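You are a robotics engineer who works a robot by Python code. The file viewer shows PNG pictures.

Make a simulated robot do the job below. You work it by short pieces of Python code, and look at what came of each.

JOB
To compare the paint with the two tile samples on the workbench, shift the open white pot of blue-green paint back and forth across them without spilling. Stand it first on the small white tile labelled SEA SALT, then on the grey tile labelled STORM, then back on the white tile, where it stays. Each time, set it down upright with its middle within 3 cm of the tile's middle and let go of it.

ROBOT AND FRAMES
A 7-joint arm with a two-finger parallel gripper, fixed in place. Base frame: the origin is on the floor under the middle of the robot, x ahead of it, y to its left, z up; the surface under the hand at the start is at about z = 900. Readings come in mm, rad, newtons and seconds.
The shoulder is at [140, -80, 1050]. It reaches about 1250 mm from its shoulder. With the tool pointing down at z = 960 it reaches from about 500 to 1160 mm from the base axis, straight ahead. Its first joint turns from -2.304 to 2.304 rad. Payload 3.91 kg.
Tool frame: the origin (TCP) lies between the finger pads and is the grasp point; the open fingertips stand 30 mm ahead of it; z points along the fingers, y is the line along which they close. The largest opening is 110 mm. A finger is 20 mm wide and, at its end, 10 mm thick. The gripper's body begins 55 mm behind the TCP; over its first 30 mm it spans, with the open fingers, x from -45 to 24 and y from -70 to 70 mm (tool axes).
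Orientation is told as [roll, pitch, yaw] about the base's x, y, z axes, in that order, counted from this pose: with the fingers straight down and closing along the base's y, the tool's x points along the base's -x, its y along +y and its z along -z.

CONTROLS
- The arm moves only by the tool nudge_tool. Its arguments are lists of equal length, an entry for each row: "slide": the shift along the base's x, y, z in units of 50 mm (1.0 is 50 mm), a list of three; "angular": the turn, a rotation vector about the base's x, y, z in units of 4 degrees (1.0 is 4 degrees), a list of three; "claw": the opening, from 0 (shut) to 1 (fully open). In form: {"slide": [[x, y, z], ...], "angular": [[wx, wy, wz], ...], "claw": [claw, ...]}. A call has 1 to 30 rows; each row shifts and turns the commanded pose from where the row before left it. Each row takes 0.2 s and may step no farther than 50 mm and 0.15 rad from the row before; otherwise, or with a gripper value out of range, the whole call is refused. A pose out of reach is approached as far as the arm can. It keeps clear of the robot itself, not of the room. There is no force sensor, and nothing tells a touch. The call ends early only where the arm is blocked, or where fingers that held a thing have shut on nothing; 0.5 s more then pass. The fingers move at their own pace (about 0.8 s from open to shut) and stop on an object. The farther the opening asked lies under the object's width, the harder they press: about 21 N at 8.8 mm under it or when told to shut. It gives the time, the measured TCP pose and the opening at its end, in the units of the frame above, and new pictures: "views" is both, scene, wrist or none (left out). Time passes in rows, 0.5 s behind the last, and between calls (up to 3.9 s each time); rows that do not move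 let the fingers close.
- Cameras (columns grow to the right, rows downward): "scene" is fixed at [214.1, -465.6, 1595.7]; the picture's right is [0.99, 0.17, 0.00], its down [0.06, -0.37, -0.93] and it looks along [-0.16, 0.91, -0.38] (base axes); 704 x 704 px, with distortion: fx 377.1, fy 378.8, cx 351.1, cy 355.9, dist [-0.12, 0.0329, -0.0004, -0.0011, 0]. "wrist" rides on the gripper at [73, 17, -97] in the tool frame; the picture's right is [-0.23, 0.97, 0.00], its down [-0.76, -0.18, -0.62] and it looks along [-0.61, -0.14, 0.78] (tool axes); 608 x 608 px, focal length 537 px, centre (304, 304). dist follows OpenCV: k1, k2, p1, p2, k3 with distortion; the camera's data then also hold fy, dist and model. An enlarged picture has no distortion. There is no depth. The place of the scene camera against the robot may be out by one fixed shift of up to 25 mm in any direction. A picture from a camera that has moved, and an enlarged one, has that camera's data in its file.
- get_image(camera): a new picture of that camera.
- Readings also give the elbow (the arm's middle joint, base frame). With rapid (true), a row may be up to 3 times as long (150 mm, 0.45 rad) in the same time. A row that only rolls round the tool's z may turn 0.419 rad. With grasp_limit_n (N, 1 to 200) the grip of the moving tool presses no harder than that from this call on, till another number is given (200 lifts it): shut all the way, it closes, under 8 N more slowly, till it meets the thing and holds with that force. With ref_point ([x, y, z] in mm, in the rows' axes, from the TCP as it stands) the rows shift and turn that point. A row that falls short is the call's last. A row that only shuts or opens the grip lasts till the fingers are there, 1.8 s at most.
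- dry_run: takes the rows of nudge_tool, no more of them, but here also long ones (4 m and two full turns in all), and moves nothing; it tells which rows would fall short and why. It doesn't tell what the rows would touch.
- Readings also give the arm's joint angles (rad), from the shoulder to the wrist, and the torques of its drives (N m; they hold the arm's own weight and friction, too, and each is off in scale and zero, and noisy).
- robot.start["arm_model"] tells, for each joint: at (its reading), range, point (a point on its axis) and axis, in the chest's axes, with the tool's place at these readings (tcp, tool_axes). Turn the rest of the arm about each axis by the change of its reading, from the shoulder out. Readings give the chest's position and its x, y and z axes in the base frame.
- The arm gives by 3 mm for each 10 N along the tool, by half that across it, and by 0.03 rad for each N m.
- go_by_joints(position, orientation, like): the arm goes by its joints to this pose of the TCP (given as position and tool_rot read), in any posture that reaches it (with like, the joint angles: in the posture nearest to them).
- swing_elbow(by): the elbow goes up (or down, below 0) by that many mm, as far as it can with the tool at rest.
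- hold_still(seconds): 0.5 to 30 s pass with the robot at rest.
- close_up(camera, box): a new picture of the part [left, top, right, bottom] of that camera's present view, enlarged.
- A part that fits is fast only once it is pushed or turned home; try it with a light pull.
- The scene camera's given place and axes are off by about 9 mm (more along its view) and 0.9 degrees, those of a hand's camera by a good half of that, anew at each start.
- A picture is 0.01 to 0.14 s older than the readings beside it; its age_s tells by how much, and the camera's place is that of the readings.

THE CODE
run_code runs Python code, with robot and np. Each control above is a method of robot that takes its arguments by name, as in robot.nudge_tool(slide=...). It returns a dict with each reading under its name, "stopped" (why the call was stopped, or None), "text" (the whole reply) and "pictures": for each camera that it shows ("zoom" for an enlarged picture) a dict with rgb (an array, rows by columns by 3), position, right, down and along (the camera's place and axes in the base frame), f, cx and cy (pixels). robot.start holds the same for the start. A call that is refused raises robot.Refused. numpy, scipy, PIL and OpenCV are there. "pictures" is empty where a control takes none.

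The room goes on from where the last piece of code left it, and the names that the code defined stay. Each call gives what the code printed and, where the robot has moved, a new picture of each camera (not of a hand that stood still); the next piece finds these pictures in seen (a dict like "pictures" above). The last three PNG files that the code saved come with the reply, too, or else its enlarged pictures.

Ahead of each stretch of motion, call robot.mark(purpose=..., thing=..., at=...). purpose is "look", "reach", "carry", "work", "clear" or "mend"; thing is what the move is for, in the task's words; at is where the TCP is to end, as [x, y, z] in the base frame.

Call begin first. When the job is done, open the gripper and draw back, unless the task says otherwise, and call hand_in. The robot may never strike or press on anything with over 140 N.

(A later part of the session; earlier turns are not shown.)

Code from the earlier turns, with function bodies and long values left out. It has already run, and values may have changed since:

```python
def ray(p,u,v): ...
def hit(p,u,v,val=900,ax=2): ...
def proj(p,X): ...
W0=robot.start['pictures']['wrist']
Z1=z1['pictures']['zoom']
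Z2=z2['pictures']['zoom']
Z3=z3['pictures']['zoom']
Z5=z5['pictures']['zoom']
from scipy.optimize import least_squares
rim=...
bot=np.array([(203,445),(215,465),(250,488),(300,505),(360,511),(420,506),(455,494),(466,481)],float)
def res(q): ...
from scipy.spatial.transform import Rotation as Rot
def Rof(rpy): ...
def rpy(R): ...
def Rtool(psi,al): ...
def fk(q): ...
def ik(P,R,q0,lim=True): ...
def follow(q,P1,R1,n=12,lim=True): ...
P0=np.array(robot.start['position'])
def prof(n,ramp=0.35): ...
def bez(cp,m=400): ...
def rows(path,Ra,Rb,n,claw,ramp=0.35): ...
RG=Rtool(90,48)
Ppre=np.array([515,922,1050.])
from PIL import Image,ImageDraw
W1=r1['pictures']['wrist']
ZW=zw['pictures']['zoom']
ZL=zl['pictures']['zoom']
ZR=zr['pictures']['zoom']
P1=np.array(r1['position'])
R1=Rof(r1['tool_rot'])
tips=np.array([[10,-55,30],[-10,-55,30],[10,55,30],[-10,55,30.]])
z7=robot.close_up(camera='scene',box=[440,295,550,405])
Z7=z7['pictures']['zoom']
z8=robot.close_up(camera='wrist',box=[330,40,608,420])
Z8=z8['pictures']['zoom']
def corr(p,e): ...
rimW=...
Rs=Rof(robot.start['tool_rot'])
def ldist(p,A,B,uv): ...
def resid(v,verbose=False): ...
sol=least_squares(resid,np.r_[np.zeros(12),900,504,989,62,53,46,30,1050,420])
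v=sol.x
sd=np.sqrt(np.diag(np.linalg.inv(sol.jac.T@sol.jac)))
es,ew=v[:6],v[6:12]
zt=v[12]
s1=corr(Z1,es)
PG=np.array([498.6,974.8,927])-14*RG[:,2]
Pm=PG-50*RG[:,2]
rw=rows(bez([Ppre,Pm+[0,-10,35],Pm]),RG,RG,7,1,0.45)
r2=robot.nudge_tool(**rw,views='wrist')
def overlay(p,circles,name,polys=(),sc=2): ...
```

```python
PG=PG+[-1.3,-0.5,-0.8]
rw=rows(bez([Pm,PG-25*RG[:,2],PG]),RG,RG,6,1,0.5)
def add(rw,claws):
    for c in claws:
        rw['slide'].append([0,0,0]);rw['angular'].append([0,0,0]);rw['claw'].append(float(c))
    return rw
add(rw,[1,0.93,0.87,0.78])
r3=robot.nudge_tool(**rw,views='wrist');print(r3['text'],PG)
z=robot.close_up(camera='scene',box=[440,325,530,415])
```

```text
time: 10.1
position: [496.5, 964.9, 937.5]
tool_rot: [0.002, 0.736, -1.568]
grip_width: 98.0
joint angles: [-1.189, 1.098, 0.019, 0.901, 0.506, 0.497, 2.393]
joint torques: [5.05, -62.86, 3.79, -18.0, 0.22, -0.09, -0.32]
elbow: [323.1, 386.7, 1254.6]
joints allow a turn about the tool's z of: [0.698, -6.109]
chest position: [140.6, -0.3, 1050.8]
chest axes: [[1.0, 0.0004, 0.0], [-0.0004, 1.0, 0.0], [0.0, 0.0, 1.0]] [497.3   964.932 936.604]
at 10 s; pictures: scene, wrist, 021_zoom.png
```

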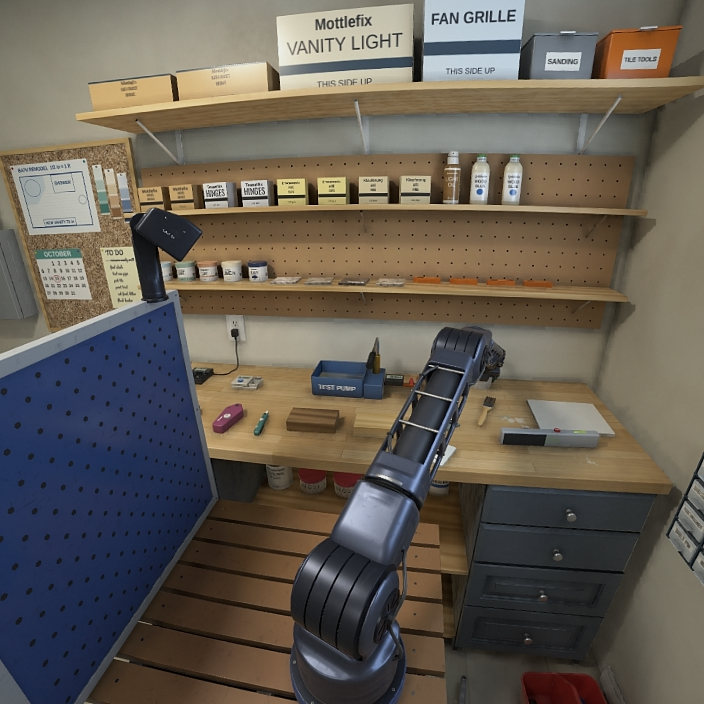

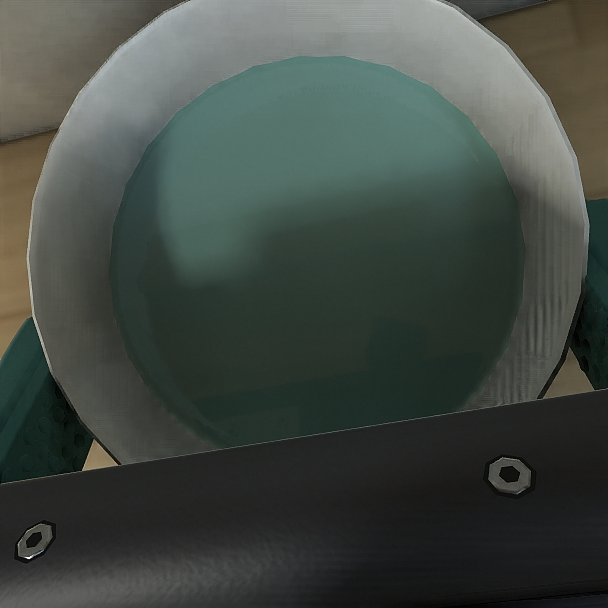

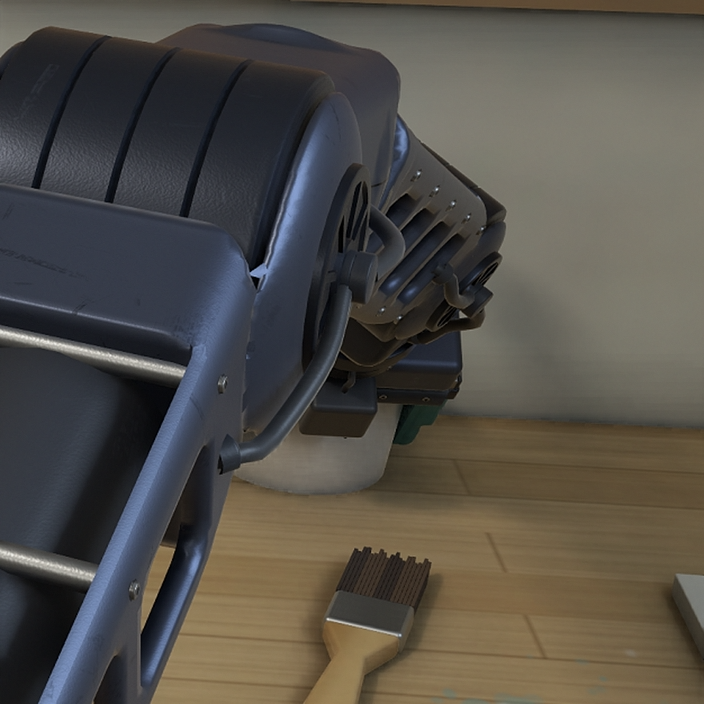

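```python
potoff=np.array([497.3,974.8,0])-PG;potoff[2]=0
PW=np.array([300.0,497.2,PG[2]+8])-potoff;PS=np.array([321.0,661.8,PG[2]+8])-potoff
PL=PG+[-5,-14,55]
rw=rows(bez([PG,PG+[0,0,35],PL]),RG,RG,7,0.78,0.5)
d=robot.dry_run(slide=(np.diff([PG,PL,PW+[0,0,45],PW,PW+[0,0,30],PS+[0,0,30],PS],axis=0)/50).tolist(),angular=[[0,0,0]]*6,claw=[0.78]*6);print(d['text'],PW,PS)
robot.mark(purpose='carry',thing='pot of paint to the white tile SEA SALT',at=PW.tolist())
r4=robot.nudge_tool(**rw,views='wrist');print(r4['text'],PL)
z=robot.close_up(camera='scene',box=[440,315,530,405])
```

```text
every row is in reach [300.    487.332 944.604] [321.    651.932 944.604]
time: 12.0
position: [491.2, 950.7, 992.4]
tool_rot: [0.006, 0.735, -1.567]
grip_width: 98.0
joint angles: [-1.194, 1.012, 0.003, 0.96, 0.504, 0.525, 2.409]
joint torques: [4.34, -66.15, 3.33, -20.39, 0.4, -0.56, -0.31]
elbow: [313.9, 368.9, 1298.8]
joints allow a turn about the tool's z of: [0.698, -6.283]
chest position: [140.7, -0.2, 1050.8]
chest axes: [[1.0, 0.0004, -0.0001], [-0.0004, 1.0, -0.0001], [0.0001, 0.0001, 1.0]] [492.3   950.932 991.604]
at 12 s; pictures: scene, wrist, 025_zoom.png
```

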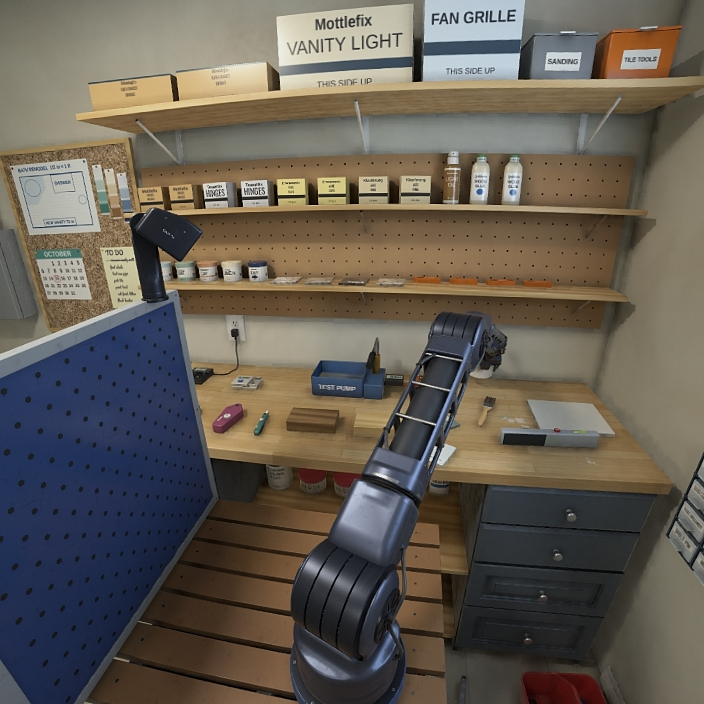

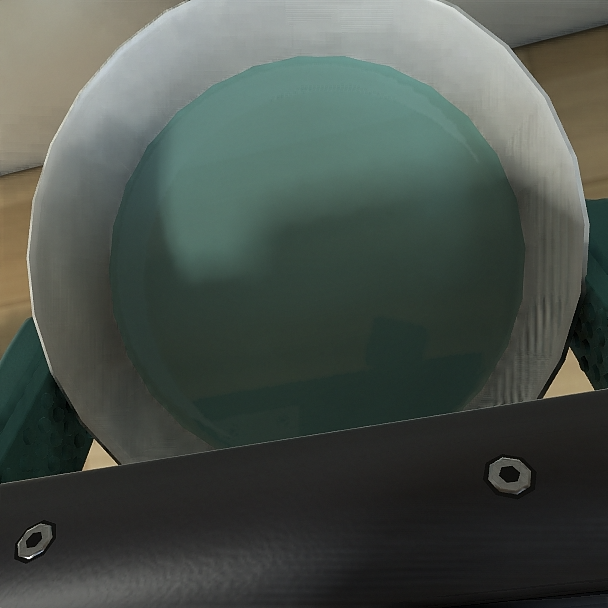

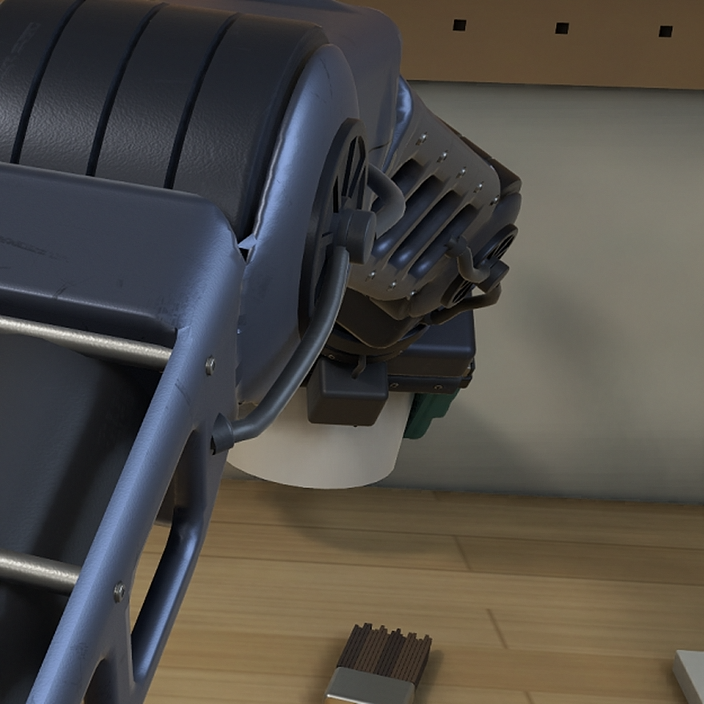

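```python
PA=PW+[0,0,14]
rw=rows(bez([PL,PW+[35,85,58],PW+[0,0,55],PA]),RG,RG,27,0.78,0.38)
d=robot.dry_run(**rw);print(d['text'])
if 'every row is in reach' in d['text']:
    robot.mark(purpose='carry',thing='pot of paint to the white tile SEA SALT',at=PW.tolist())
    r5=robot.nudge_tool(**rw,views='wrist');print(r5['text'],PA)
    z=robot.close_up(camera='scene',box=[380,380,490,490])
```

```text
every row is in reach
time: 17.5
position: [299.6, 487.4, 958.8]
tool_rot: [0.004, 0.735, -1.567]
grip_width: 98.0
joint angles: [-0.356, 0.527, 0.991, 2.4, 0.475, -0.304, 2.182]
joint torques: [4.81, -30.2, 13.7, -9.9, -0.3, -0.38, -0.28]
elbow: [402.8, 59.0, 1506.9]
joints allow a turn about the tool's z of: [2.269, -6.283]
chest position: [140.7, -0.3, 1050.8]
chest axes: [[1.0, 0.0004, -0.0001], [-0.0004, 1.0, 0.0], [0.0001, 0.0, 1.0]] [300.    487.332 958.604]
at 18 s; pictures: scene, wrist, 029_zoom.png
```

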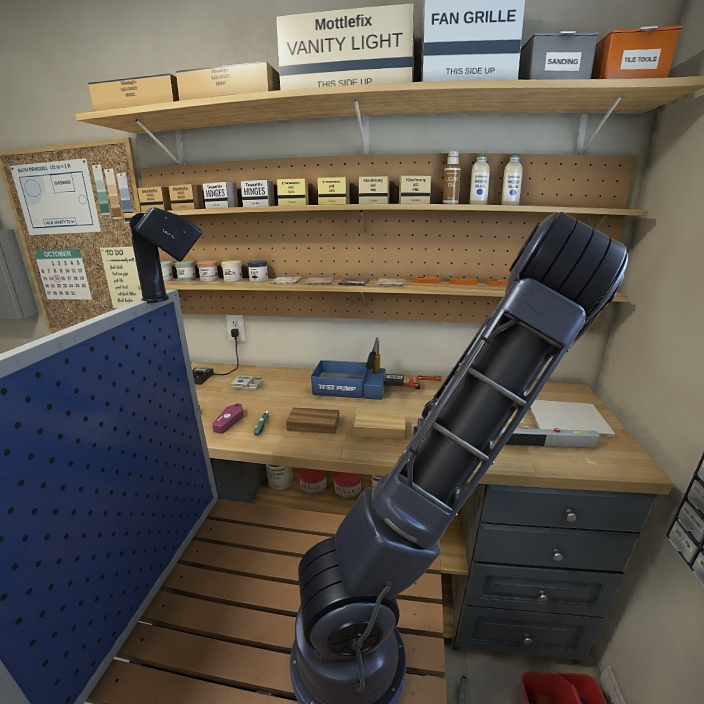

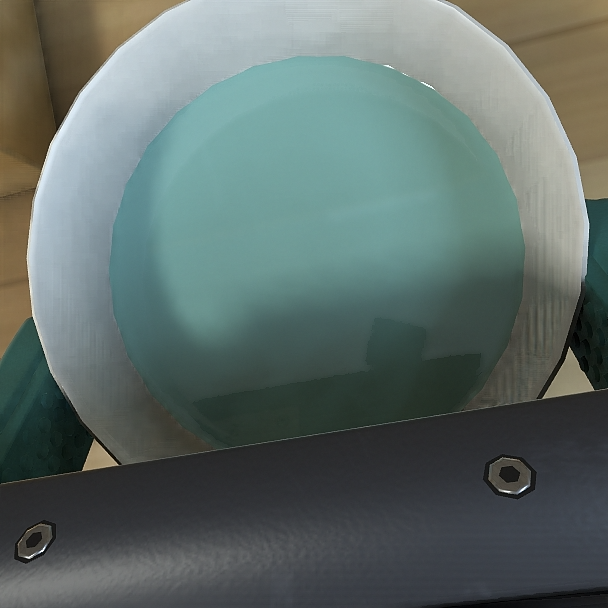

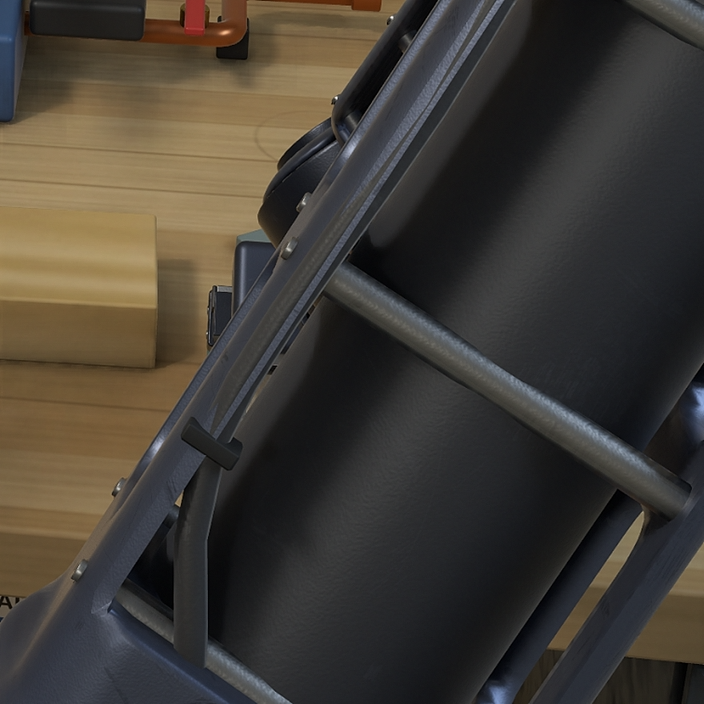

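```python
W5=corr(r5['pictures']['wrist'],ew)
print(hit(W5,42,168,zt),hit(s1,73,457,zt),hit(corr(z['pictures']['zoom'],es),156,367,zt))
TW=np.array([hit(s1,*q,zt+8) for q in [(177.5,447.5),(325.5,502),(258,587),(103,525)]]);TS=np.array([hit(s1,*q,zt+8) for q in [(248.5,321.5),(342.5,388),(225.5,426),(135.5,355)]])
print(TW.mean(0),TS.mean(0))
overlay(W5,[((300,497.2,zt+22+60.5),51.5),((300,497.2,zt+22),45)],'ov.png',[TW])
```

```text
[201.964 559.598 897.658] [212.61  556.337 897.658] [212.792 557.119 897.658]
[300.404 498.271 905.658] [322.046 663.015 905.658]
at 18 s; pictures: ov.png
```

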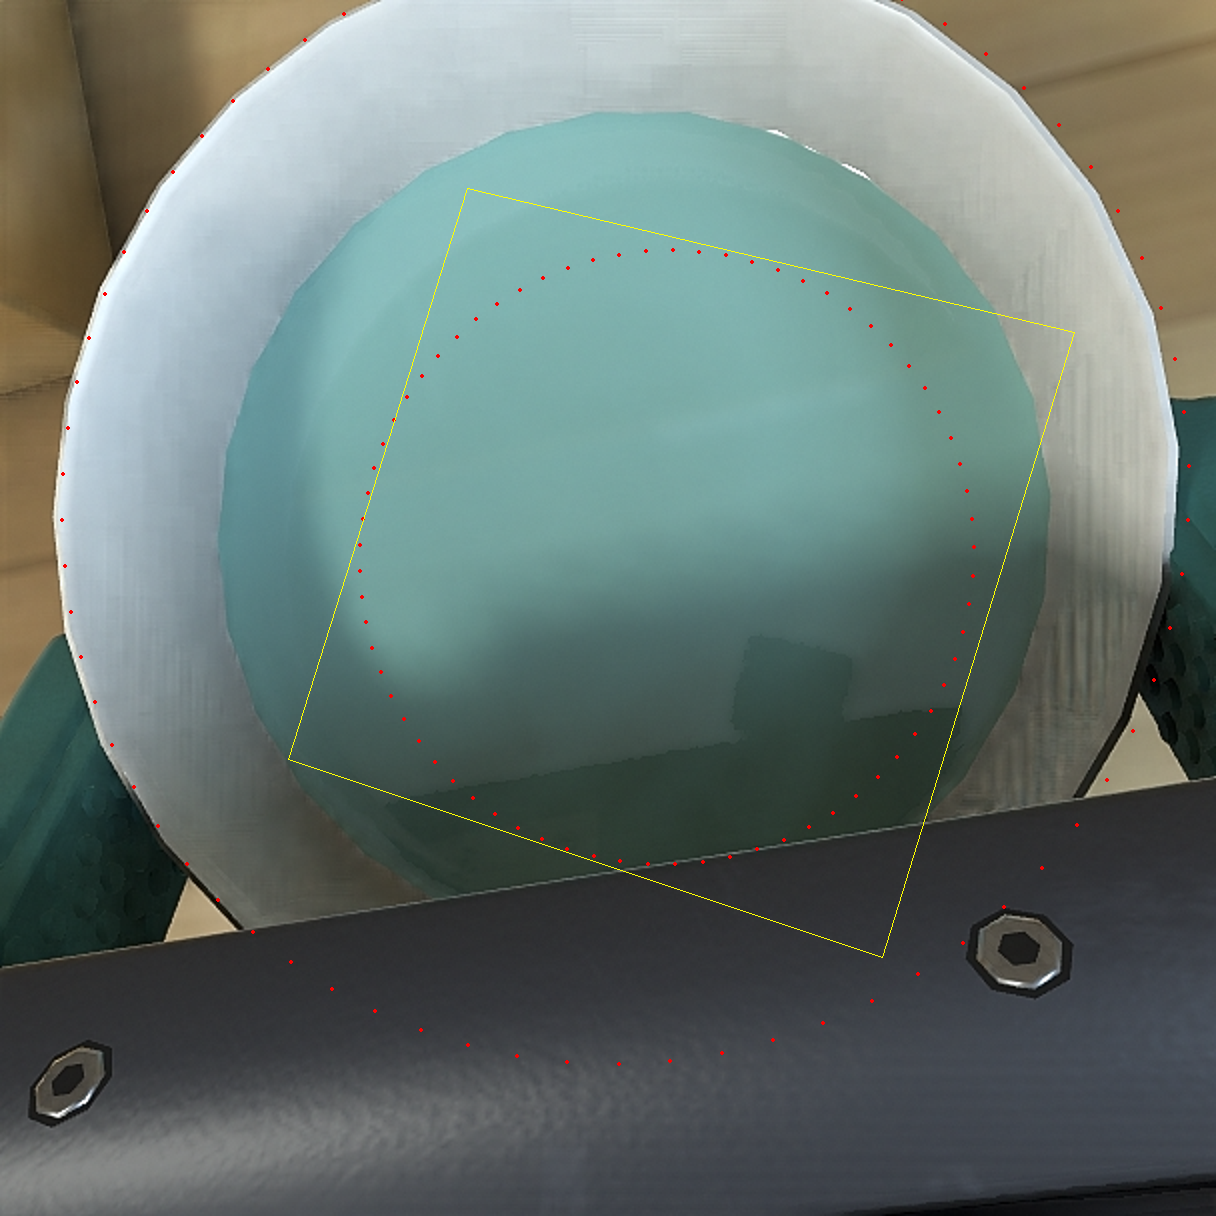

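```python
print('block edges',hit(W5,55,125,zt),hit(W5,33,0,zt))
PW=PW+[0.5,0.8,0]
rw=rows(bez([PA,PW]),RG,RG,5,0.78,0.5)
robot.mark(purpose='carry',thing='pot of paint onto the white tile SEA SALT',at=PW.tolist())
r6=robot.nudge_tool(**rw,views='wrist');print(r6['text'],PW)
```

```text
block edges [209.456 574.348 897.658] [207.865 623.959 897.658]
time: 18.8
position: [298.5, 488.3, 946.4]
tool_rot: [0.002, 0.737, -1.567]
grip_width: 98.0
joint angles: [-0.368, 0.56, 0.979, 2.402, 0.466, -0.337, 2.171]
joint torques: [5.22, -28.87, 11.73, -6.55, -0.11, 0.37, -0.29]
elbow: [417.4, 66.1, 1493.1]
joints allow a turn about the tool's z of: [2.269, -6.283]
chest position: [140.6, -0.4, 1050.8]
chest axes: [[1.0, 0.0004, 0.0], [-0.0004, 1.0, 0.0], [0.0, 0.0, 1.0]] [300.5   488.132 944.604]
at 19 s; pictures: scene, wrist
```

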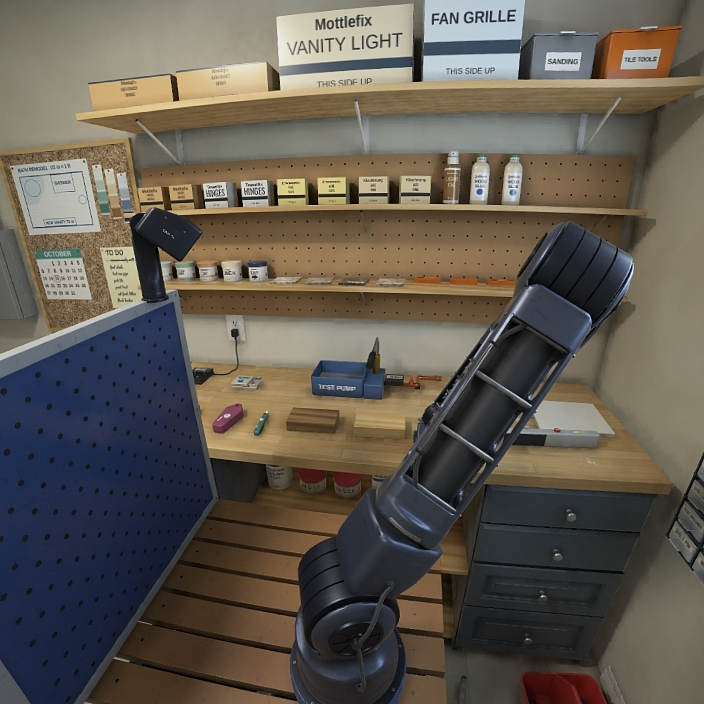

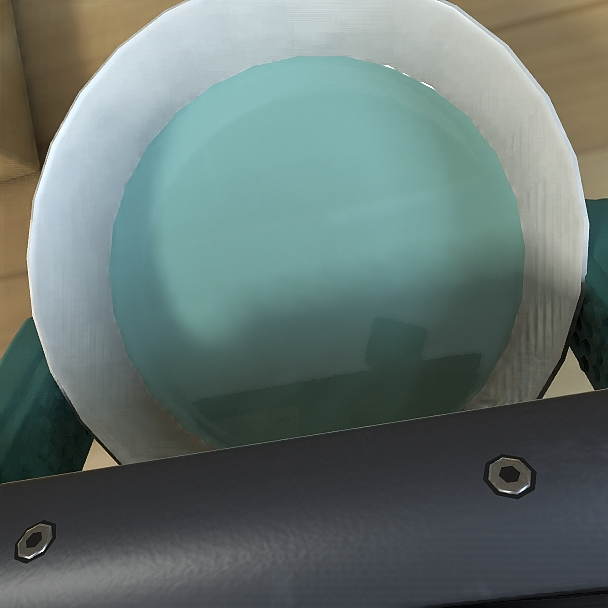

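```python
def pre(rw,claws):
    n=len(claws)
    return dict(slide=[[0,0,0]]*n+rw['slide'],angular=[[0,0,0]]*n+rw['angular'],claw=[float(c) for c in claws]+rw['claw'])
PB=PW-50*RG[:,2]+[-1,0,0]
rw=pre(rows(bez([PW,PB]),RG,RG,5,1,0.5),[1,1])
robot.mark(purpose='clear',thing='pot of paint on the white tile SEA SALT',at=PB.tolist())
r7=robot.nudge_tool(**rw,views='wrist');print(r7['text'],PB)
overlay(corr(r7['pictures']['wrist'],ew),[((298.5,498,zt+8+60.5),51.5)],'ov.png',[TW])
```

```text
time: 20.8
position: [298.6, 454.6, 982.4]
tool_rot: [0.007, 0.73, -1.565]
grip_width: 109.9
joint angles: [-0.227, 0.452, 1.094, 2.454, 0.466, -0.257, 2.208]
joint torques: [4.52, -25.17, 11.62, -9.2, -0.36, -0.16, -0.33]
elbow: [379.7, 17.0, 1526.8]
joints allow a turn about the tool's z of: [2.269, -6.283]
chest position: [140.6, -0.3, 1050.8]
chest axes: [[1.0, 0.0004, 0.0], [-0.0004, 1.0, 0.0], [0.0, 0.0, 1.0]] [299.5   454.676 981.761]
at 21 s; pictures: scene, wrist, ov.png
```

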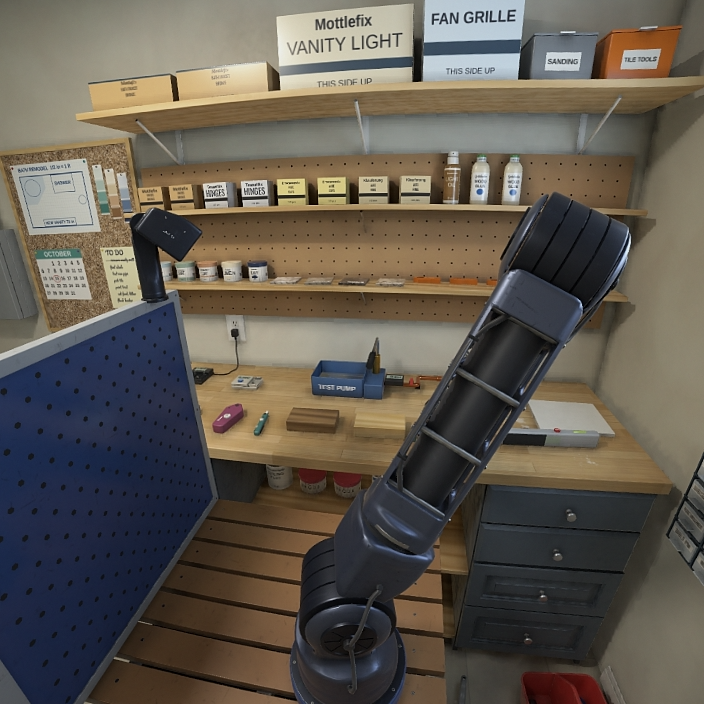

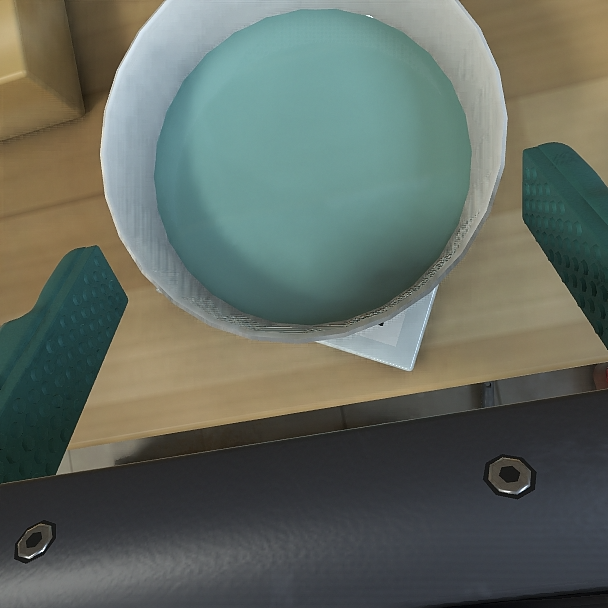

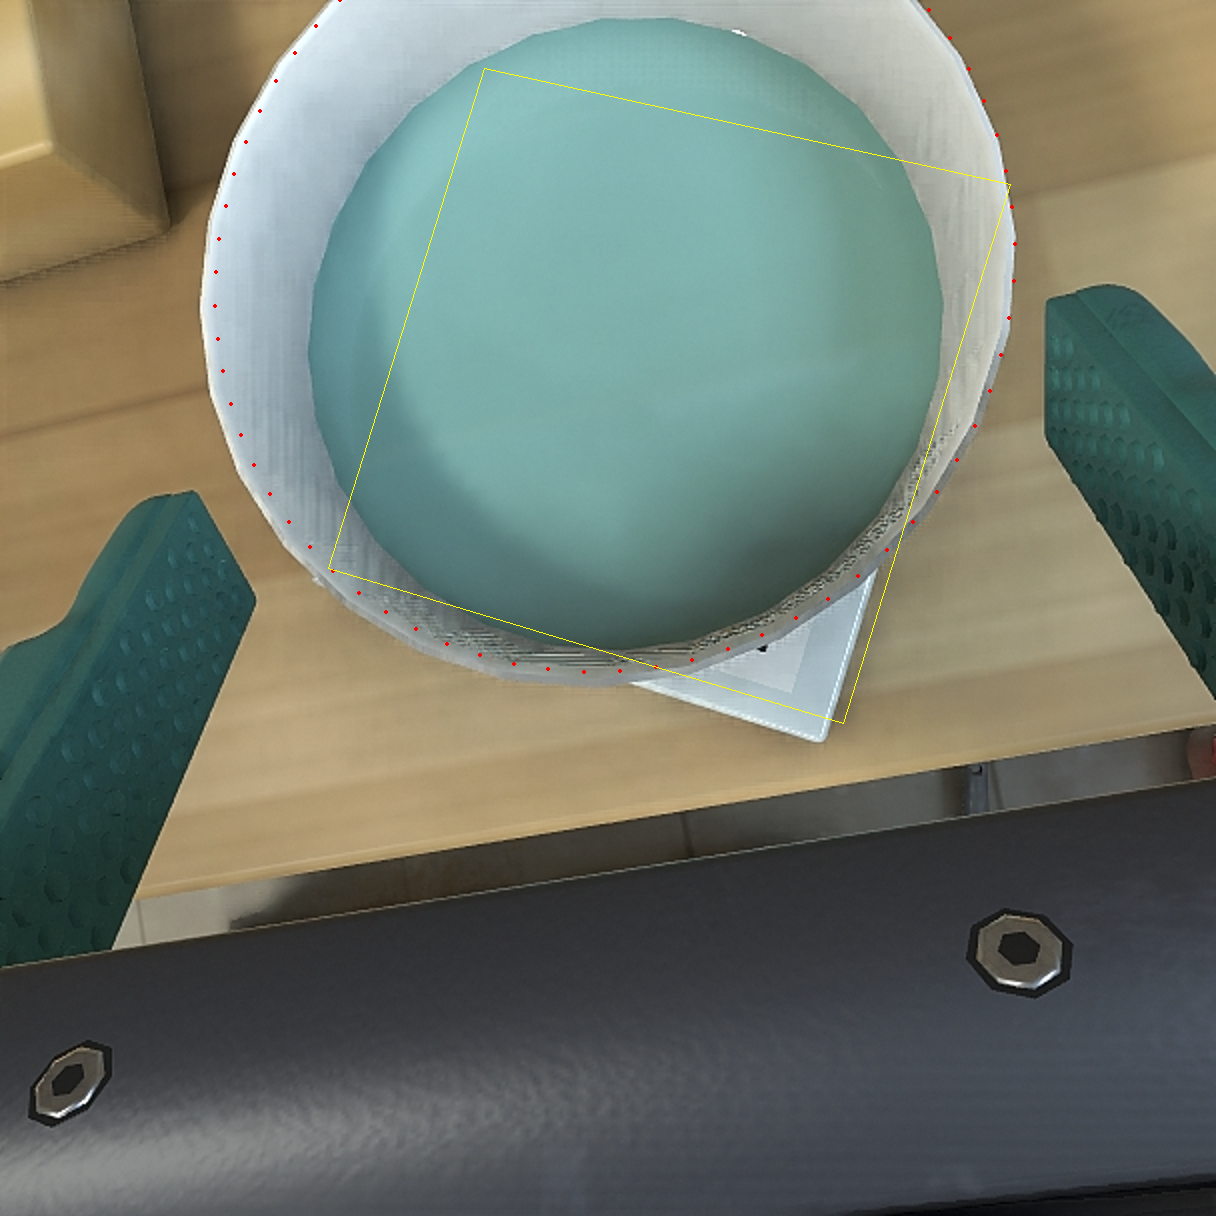

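```python
robot.hold_still(seconds=1.0)
PW2=np.array([298.8,487.5,944.8])
rw=add(rows(bez([PB,PW2]),RG,RG,6,1,0.5),[1,0.93,0.87,0.78])
robot.mark(purpose='reach',thing='pot of paint on the white tile SEA SALT',at=PW2.tolist())
r8=robot.nudge_tool(**rw,views='wrist');print(r8['text'],PW2)
```

```text
time: 25.2
position: [298.2, 485.8, 944.8]
tool_rot: [0.005, 0.734, -1.568]
grip_width: 97.6
joint angles: [-0.365, 0.564, 0.984, 2.405, 0.482, -0.342, 2.157]
joint torques: [5.63, -28.79, 12.7, -7.44, -0.24, -0.13, -0.34]
elbow: [415.8, 67.1, 1494.4]
joints allow a turn about the tool's z of: [2.269, -6.283]
chest position: [140.6, -0.3, 1050.8]
chest axes: [[1.0, 0.0004, 0.0], [-0.0004, 1.0, 0.0], [0.0, 0.0, 1.0]] [298.8 487.5 944.8]
at 25 s; pictures: scene, wrist
```

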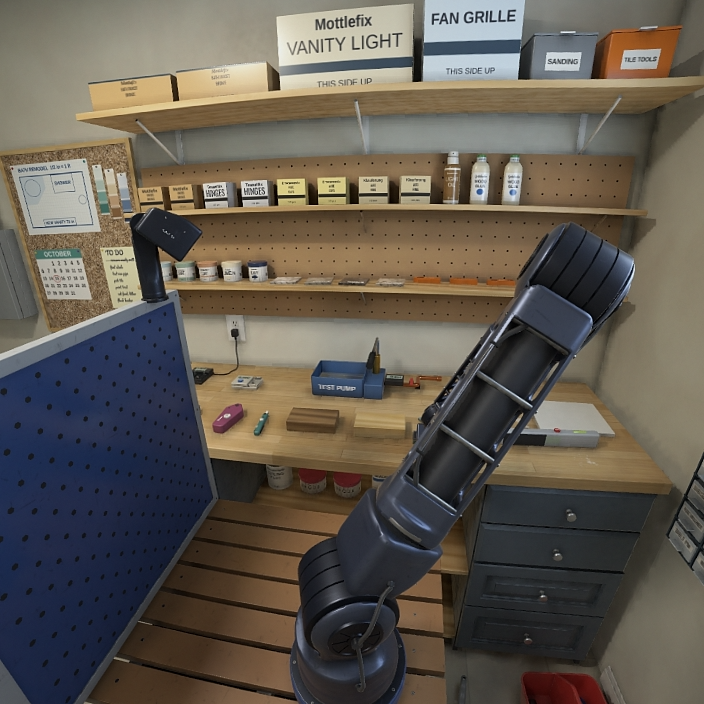

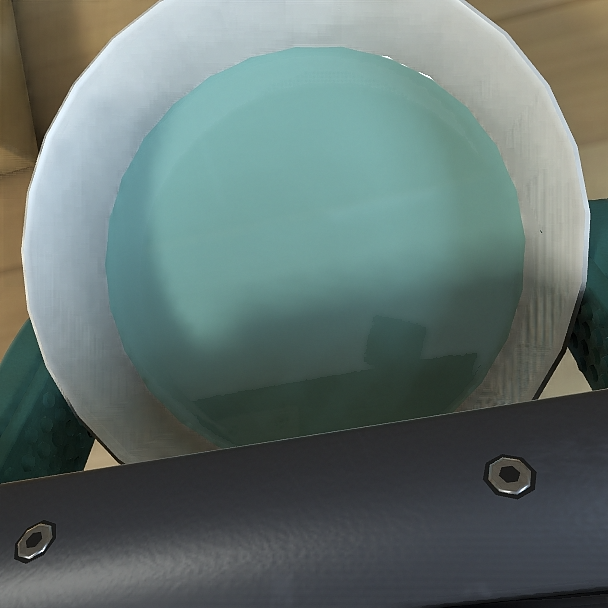

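```python
PS=np.array([320.5,649.5,944.3]);U=np.array([0,0,38.])
rw=rows(bez([PW2,PW2+U,PW2+U,PS+U,PS+U,PS]),RG,RG,19,0.78,0.5)
d=robot.dry_run(**rw);print(d['text'],(np.array(rw['slide'])*50)[-5:])
if 'every row is in reach' in d['text']:
    robot.mark(purpose='carry',thing='pot of paint onto the grey tile STORM',at=PS.tolist())
    r9=robot.nudge_tool(**rw,views='wrist');print(r9['text'],PS)
```

```text
every row is in reach [[ 0.457  3.413 -9.146]
 [ 0.06   0.45  -6.434]
 [ 0.004  0.033 -3.499]
 [ 0.     0.001 -1.334]
 [ 0.     0.    -0.193]]
time: 29.2
position: [321.5, 647.6, 945.5]
tool_rot: [0.003, 0.734, -1.568]
grip_width: 97.6
joint angles: [-0.754, 0.625, 0.646, 2.044, 0.634, -0.166, 2.077]
joint torques: [4.46, -42.44, 12.4, -13.24, -0.19, -0.31, -0.31]
elbow: [373.9, 175.1, 1466.9]
joints allow a turn about the tool's z of: [2.443, -6.283]
chest position: [140.7, -0.3, 1050.8]
chest axes: [[1.0, 0.0004, -0.0001], [-0.0004, 1.0, -0.0001], [0.0001, 0.0001, 1.0]] [320.5 649.5 944.3]
at 29 s; pictures: scene, wrist
```

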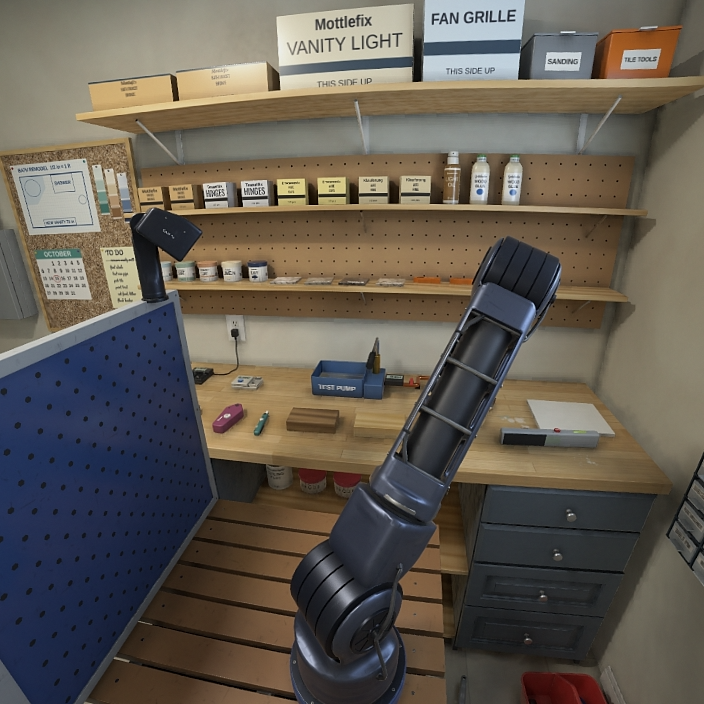

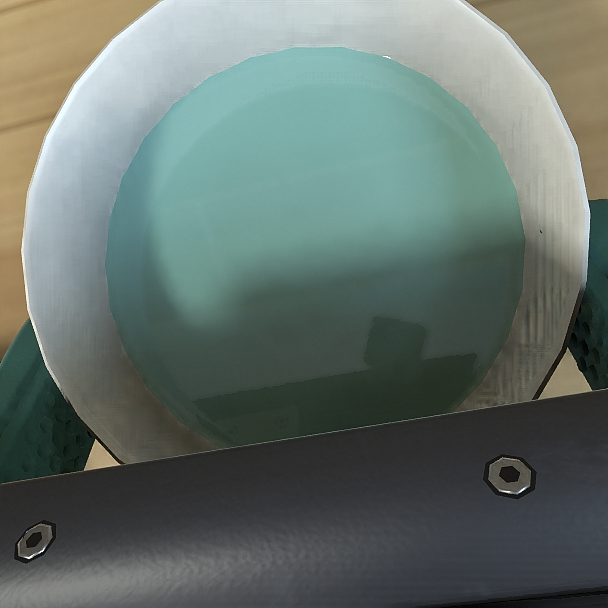

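```python
PS=PS+[0,0,-1.4]
robot.mark(purpose='carry',thing='pot of paint onto the grey tile STORM',at=PS.tolist())
r=robot.nudge_tool(slide=[[0,0,-1.4/50]],angular=[[0,0,0]],claw=[0.78]);print(r['position'],r['joint torques'])
PB2=PS-50*RG[:,2]
rw=pre(rows(bez([PS,PB2]),RG,RG,5,1,0.5),[1,1])
robot.mark(purpose='clear',thing='pot of paint on the grey tile STORM',at=PB2.tolist())
r10=robot.nudge_tool(**rw,views='wrist');print(r10['text'],PB2)
overlay(corr(r10['pictures']['wrist'],ew),[((320.5,659,zt+9+60.5),51.5)],'ov.png',[TS])
```

```text
[321.4, 647.5, 945.3] [4.2, -40.82, 12.36, -11.36, 0.0, -0.09, -0.35]
time: 31.7
position: [321.0, 615.8, 979.7]
tool_rot: [0.004, 0.734, -1.568]
grip_width: 109.6
joint angles: [-0.688, 0.534, 0.691, 2.11, 0.642, -0.131, 2.087]
joint torques: [4.12, -36.73, 10.64, -11.42, -0.05, -0.09, -0.33]
elbow: [359.9, 137.5, 1496.4]
joints allow a turn about the tool's z of: [2.443, -6.283]
chest position: [140.6, -0.3, 1050.8]
chest axes: [[1.0, 0.0004, 0.0], [-0.0004, 1.0, 0.0], [0.0, 0.0, 1.0]] [320.5   616.043 980.057]
at 32 s; pictures: scene, wrist, ov.png
```

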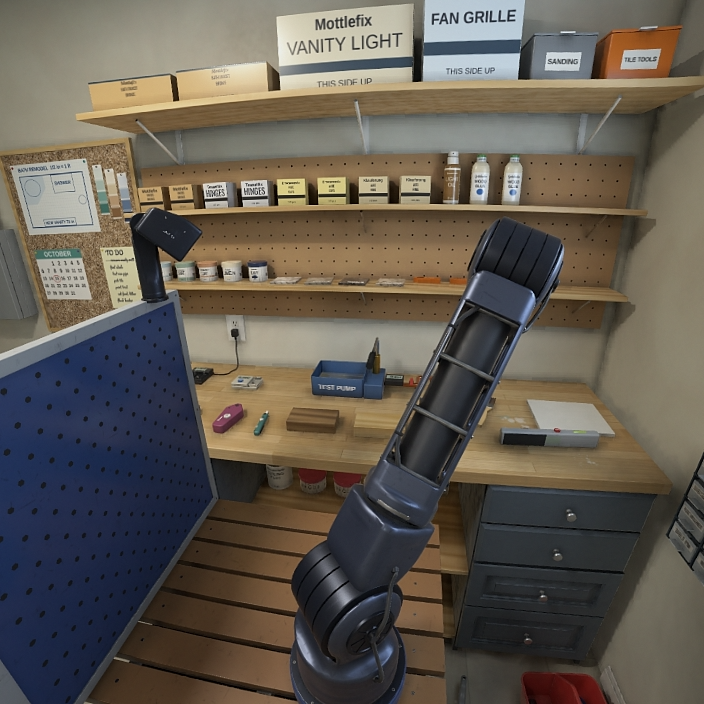

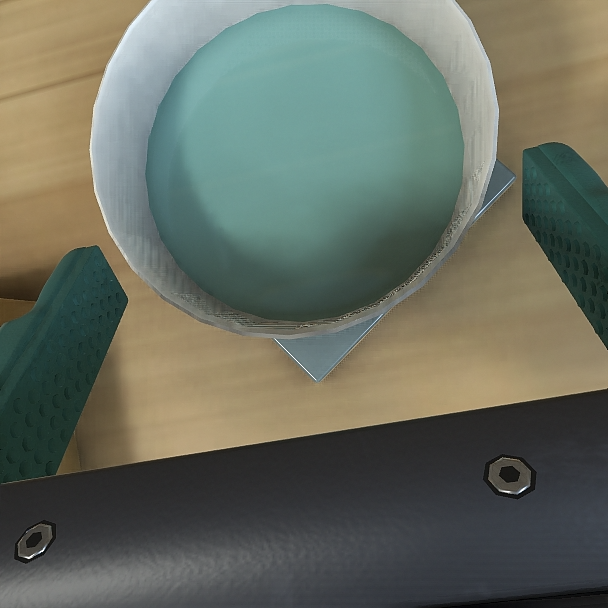

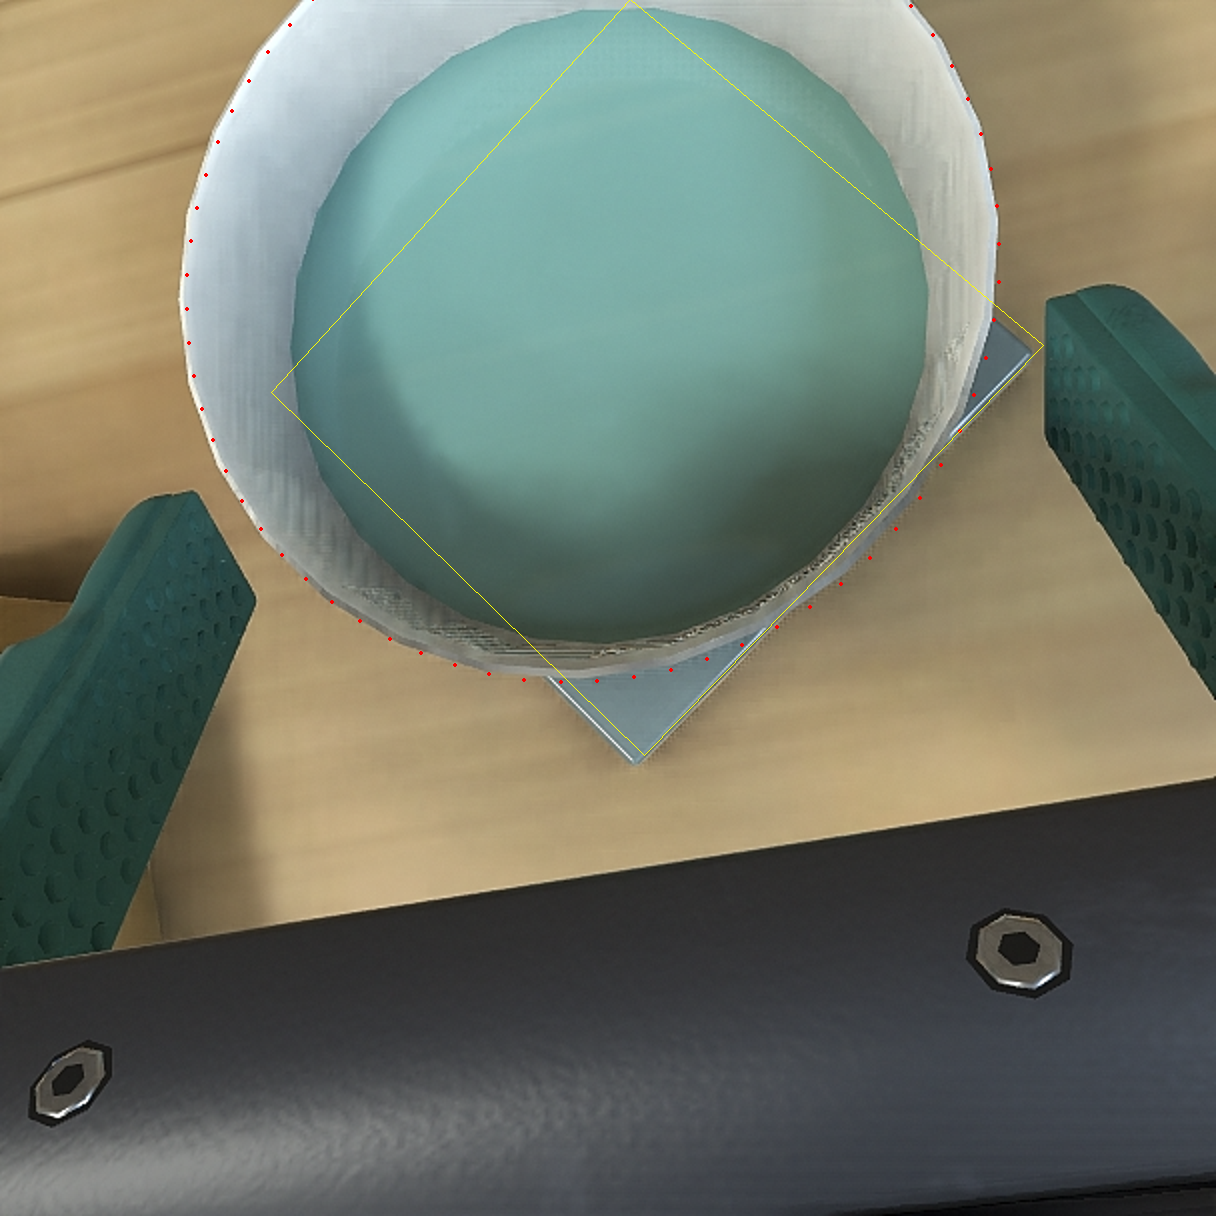

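```python
robot.hold_still(seconds=1.0)
PS2=np.array([320.3,650.3,945.3])
rw=add(rows(bez([PB2,PS2]),RG,RG,6,1,0.5),[1,0.93,0.87,0.78])
robot.mark(purpose='reach',thing='pot of paint on the grey tile STORM',at=PS2.tolist())
r11=robot.nudge_tool(**rw,views='wrist');print(r11['text'],PS2)
```

```text
time: 36.4
position: [318.0, 648.6, 944.6]
tool_rot: [0.006, 0.732, -1.57]
grip_width: 97.3
joint angles: [-0.759, 0.627, 0.644, 2.042, 0.653, -0.164, 2.061]
joint torques: [4.69, -42.18, 13.23, -12.56, -0.11, -0.15, -0.42]
elbow: [376.2, 176.0, 1466.7]
joints allow a turn about the tool's z of: [2.443, -6.283]
chest position: [140.7, -0.3, 1050.8]
chest axes: [[1.0, 0.0004, -0.0001], [-0.0004, 1.0, -0.0001], [0.0001, 0.0001, 1.0]] [320.3 650.3 945.3]
at 36 s; pictures: scene, wrist
```

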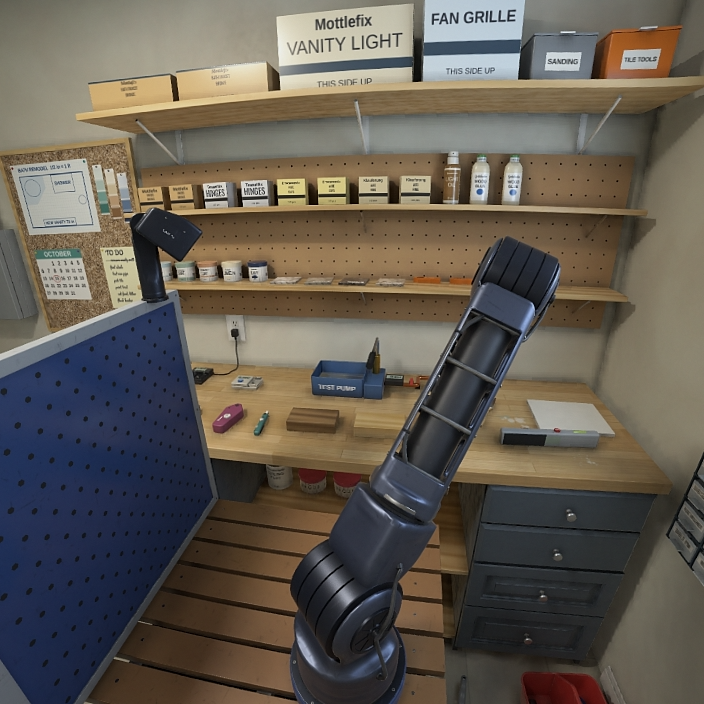

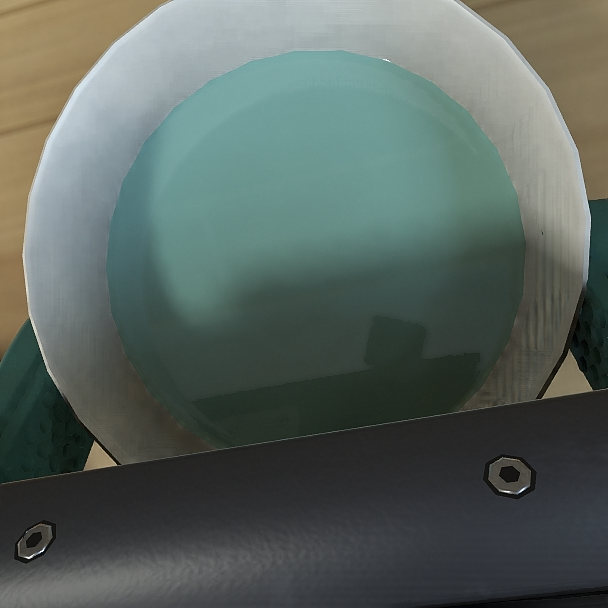

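```python
PW3=np.array([299.5,486.3,943.3])
rw=rows(bez([PS2,PS2+U,PS2+U,PW3+U,PW3+U,PW3]),RG,RG,19,0.78,0.5)
d=robot.dry_run(**rw);print(d['text'])
if 'every row is in reach' in d['text']:
    robot.mark(purpose='carry',thing='pot of paint back onto the white tile SEA SALT',at=PW3.tolist())
    r12=robot.nudge_tool(**rw,views='wrist');print(r12['text'],PW3)
    PE=PW3+[0,-50,150]
    rwE=pre(rows(bez([PW3,PW3-70*RG[:,2],PE]),RG,RG,9,1,0.5),[1,1]);print(robot.dry_run(**rwE)['text'])
```

```text
every row is in reach
time: 40.9
position: [298.6, 484.7, 945.7]
tool_rot: [0.006, 0.732, -1.57]
grip_width: 97.3
joint angles: [-0.363, 0.562, 0.984, 2.405, 0.476, -0.34, 2.159]
joint torques: [4.53, -29.56, 12.54, -9.2, -0.33, -0.18, -0.37]
elbow: [414.9, 65.7, 1492.0]
joints allow a turn about the tool's z of: [2.269, -6.283]
chest position: [140.6, -0.3, 1050.8]
chest axes: [[1.0, 0.0004, 0.0], [-0.0004, 1.0, 0.0], [0.0, 0.0, 1.0]] [299.5 486.3 943.3]
every row is in reach
at 41 s; pictures: scene, wrist
```

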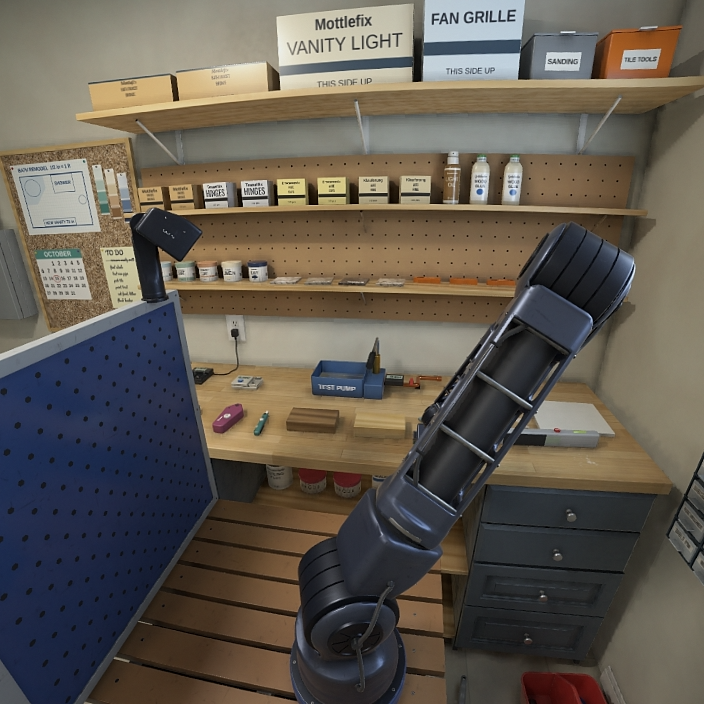

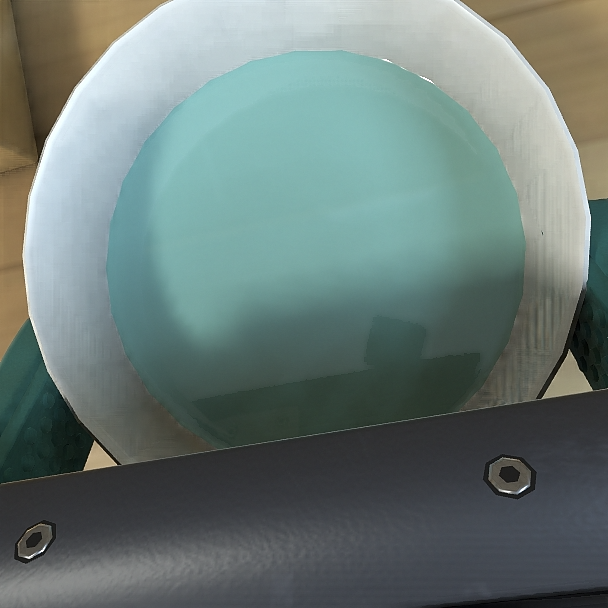

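```python
robot.mark(purpose='clear',thing='pot of paint on the white tile SEA SALT',at=PE.tolist())
r13=robot.nudge_tool(**rwE,views='both');print(r13['text'],PE)
overlay(corr(r13['pictures']['wrist'],ew),[((298,496,zt+9+60.5),51.5)],'ov.png',[TW,TS])
z=robot.close_up(camera='scene',box=[340,300,620,520])
```

```text
time: 44.0
position: [297.8, 435.5, 1094.6]
tool_rot: [0.004, 0.732, -1.57]
grip_width: 109.8
joint angles: [0.342, 0.22, 1.621, 2.416, 0.517, 0.047, 2.262]
joint torques: [5.0, -9.65, 8.13, -14.15, 0.05, -0.17, -0.34]
elbow: [264.3, -75.4, 1576.7]
joints allow a turn about the tool's z of: [1.571, -6.283]
chest position: [140.6, -0.3, 1050.8]
chest axes: [[1.0, 0.0004, 0.0], [-0.0004, 1.0, 0.0], [0.0, 0.0, 1.0]] [ 299.5  436.3 1093.3]
at 44 s; pictures: scene, wrist, ov.png
```

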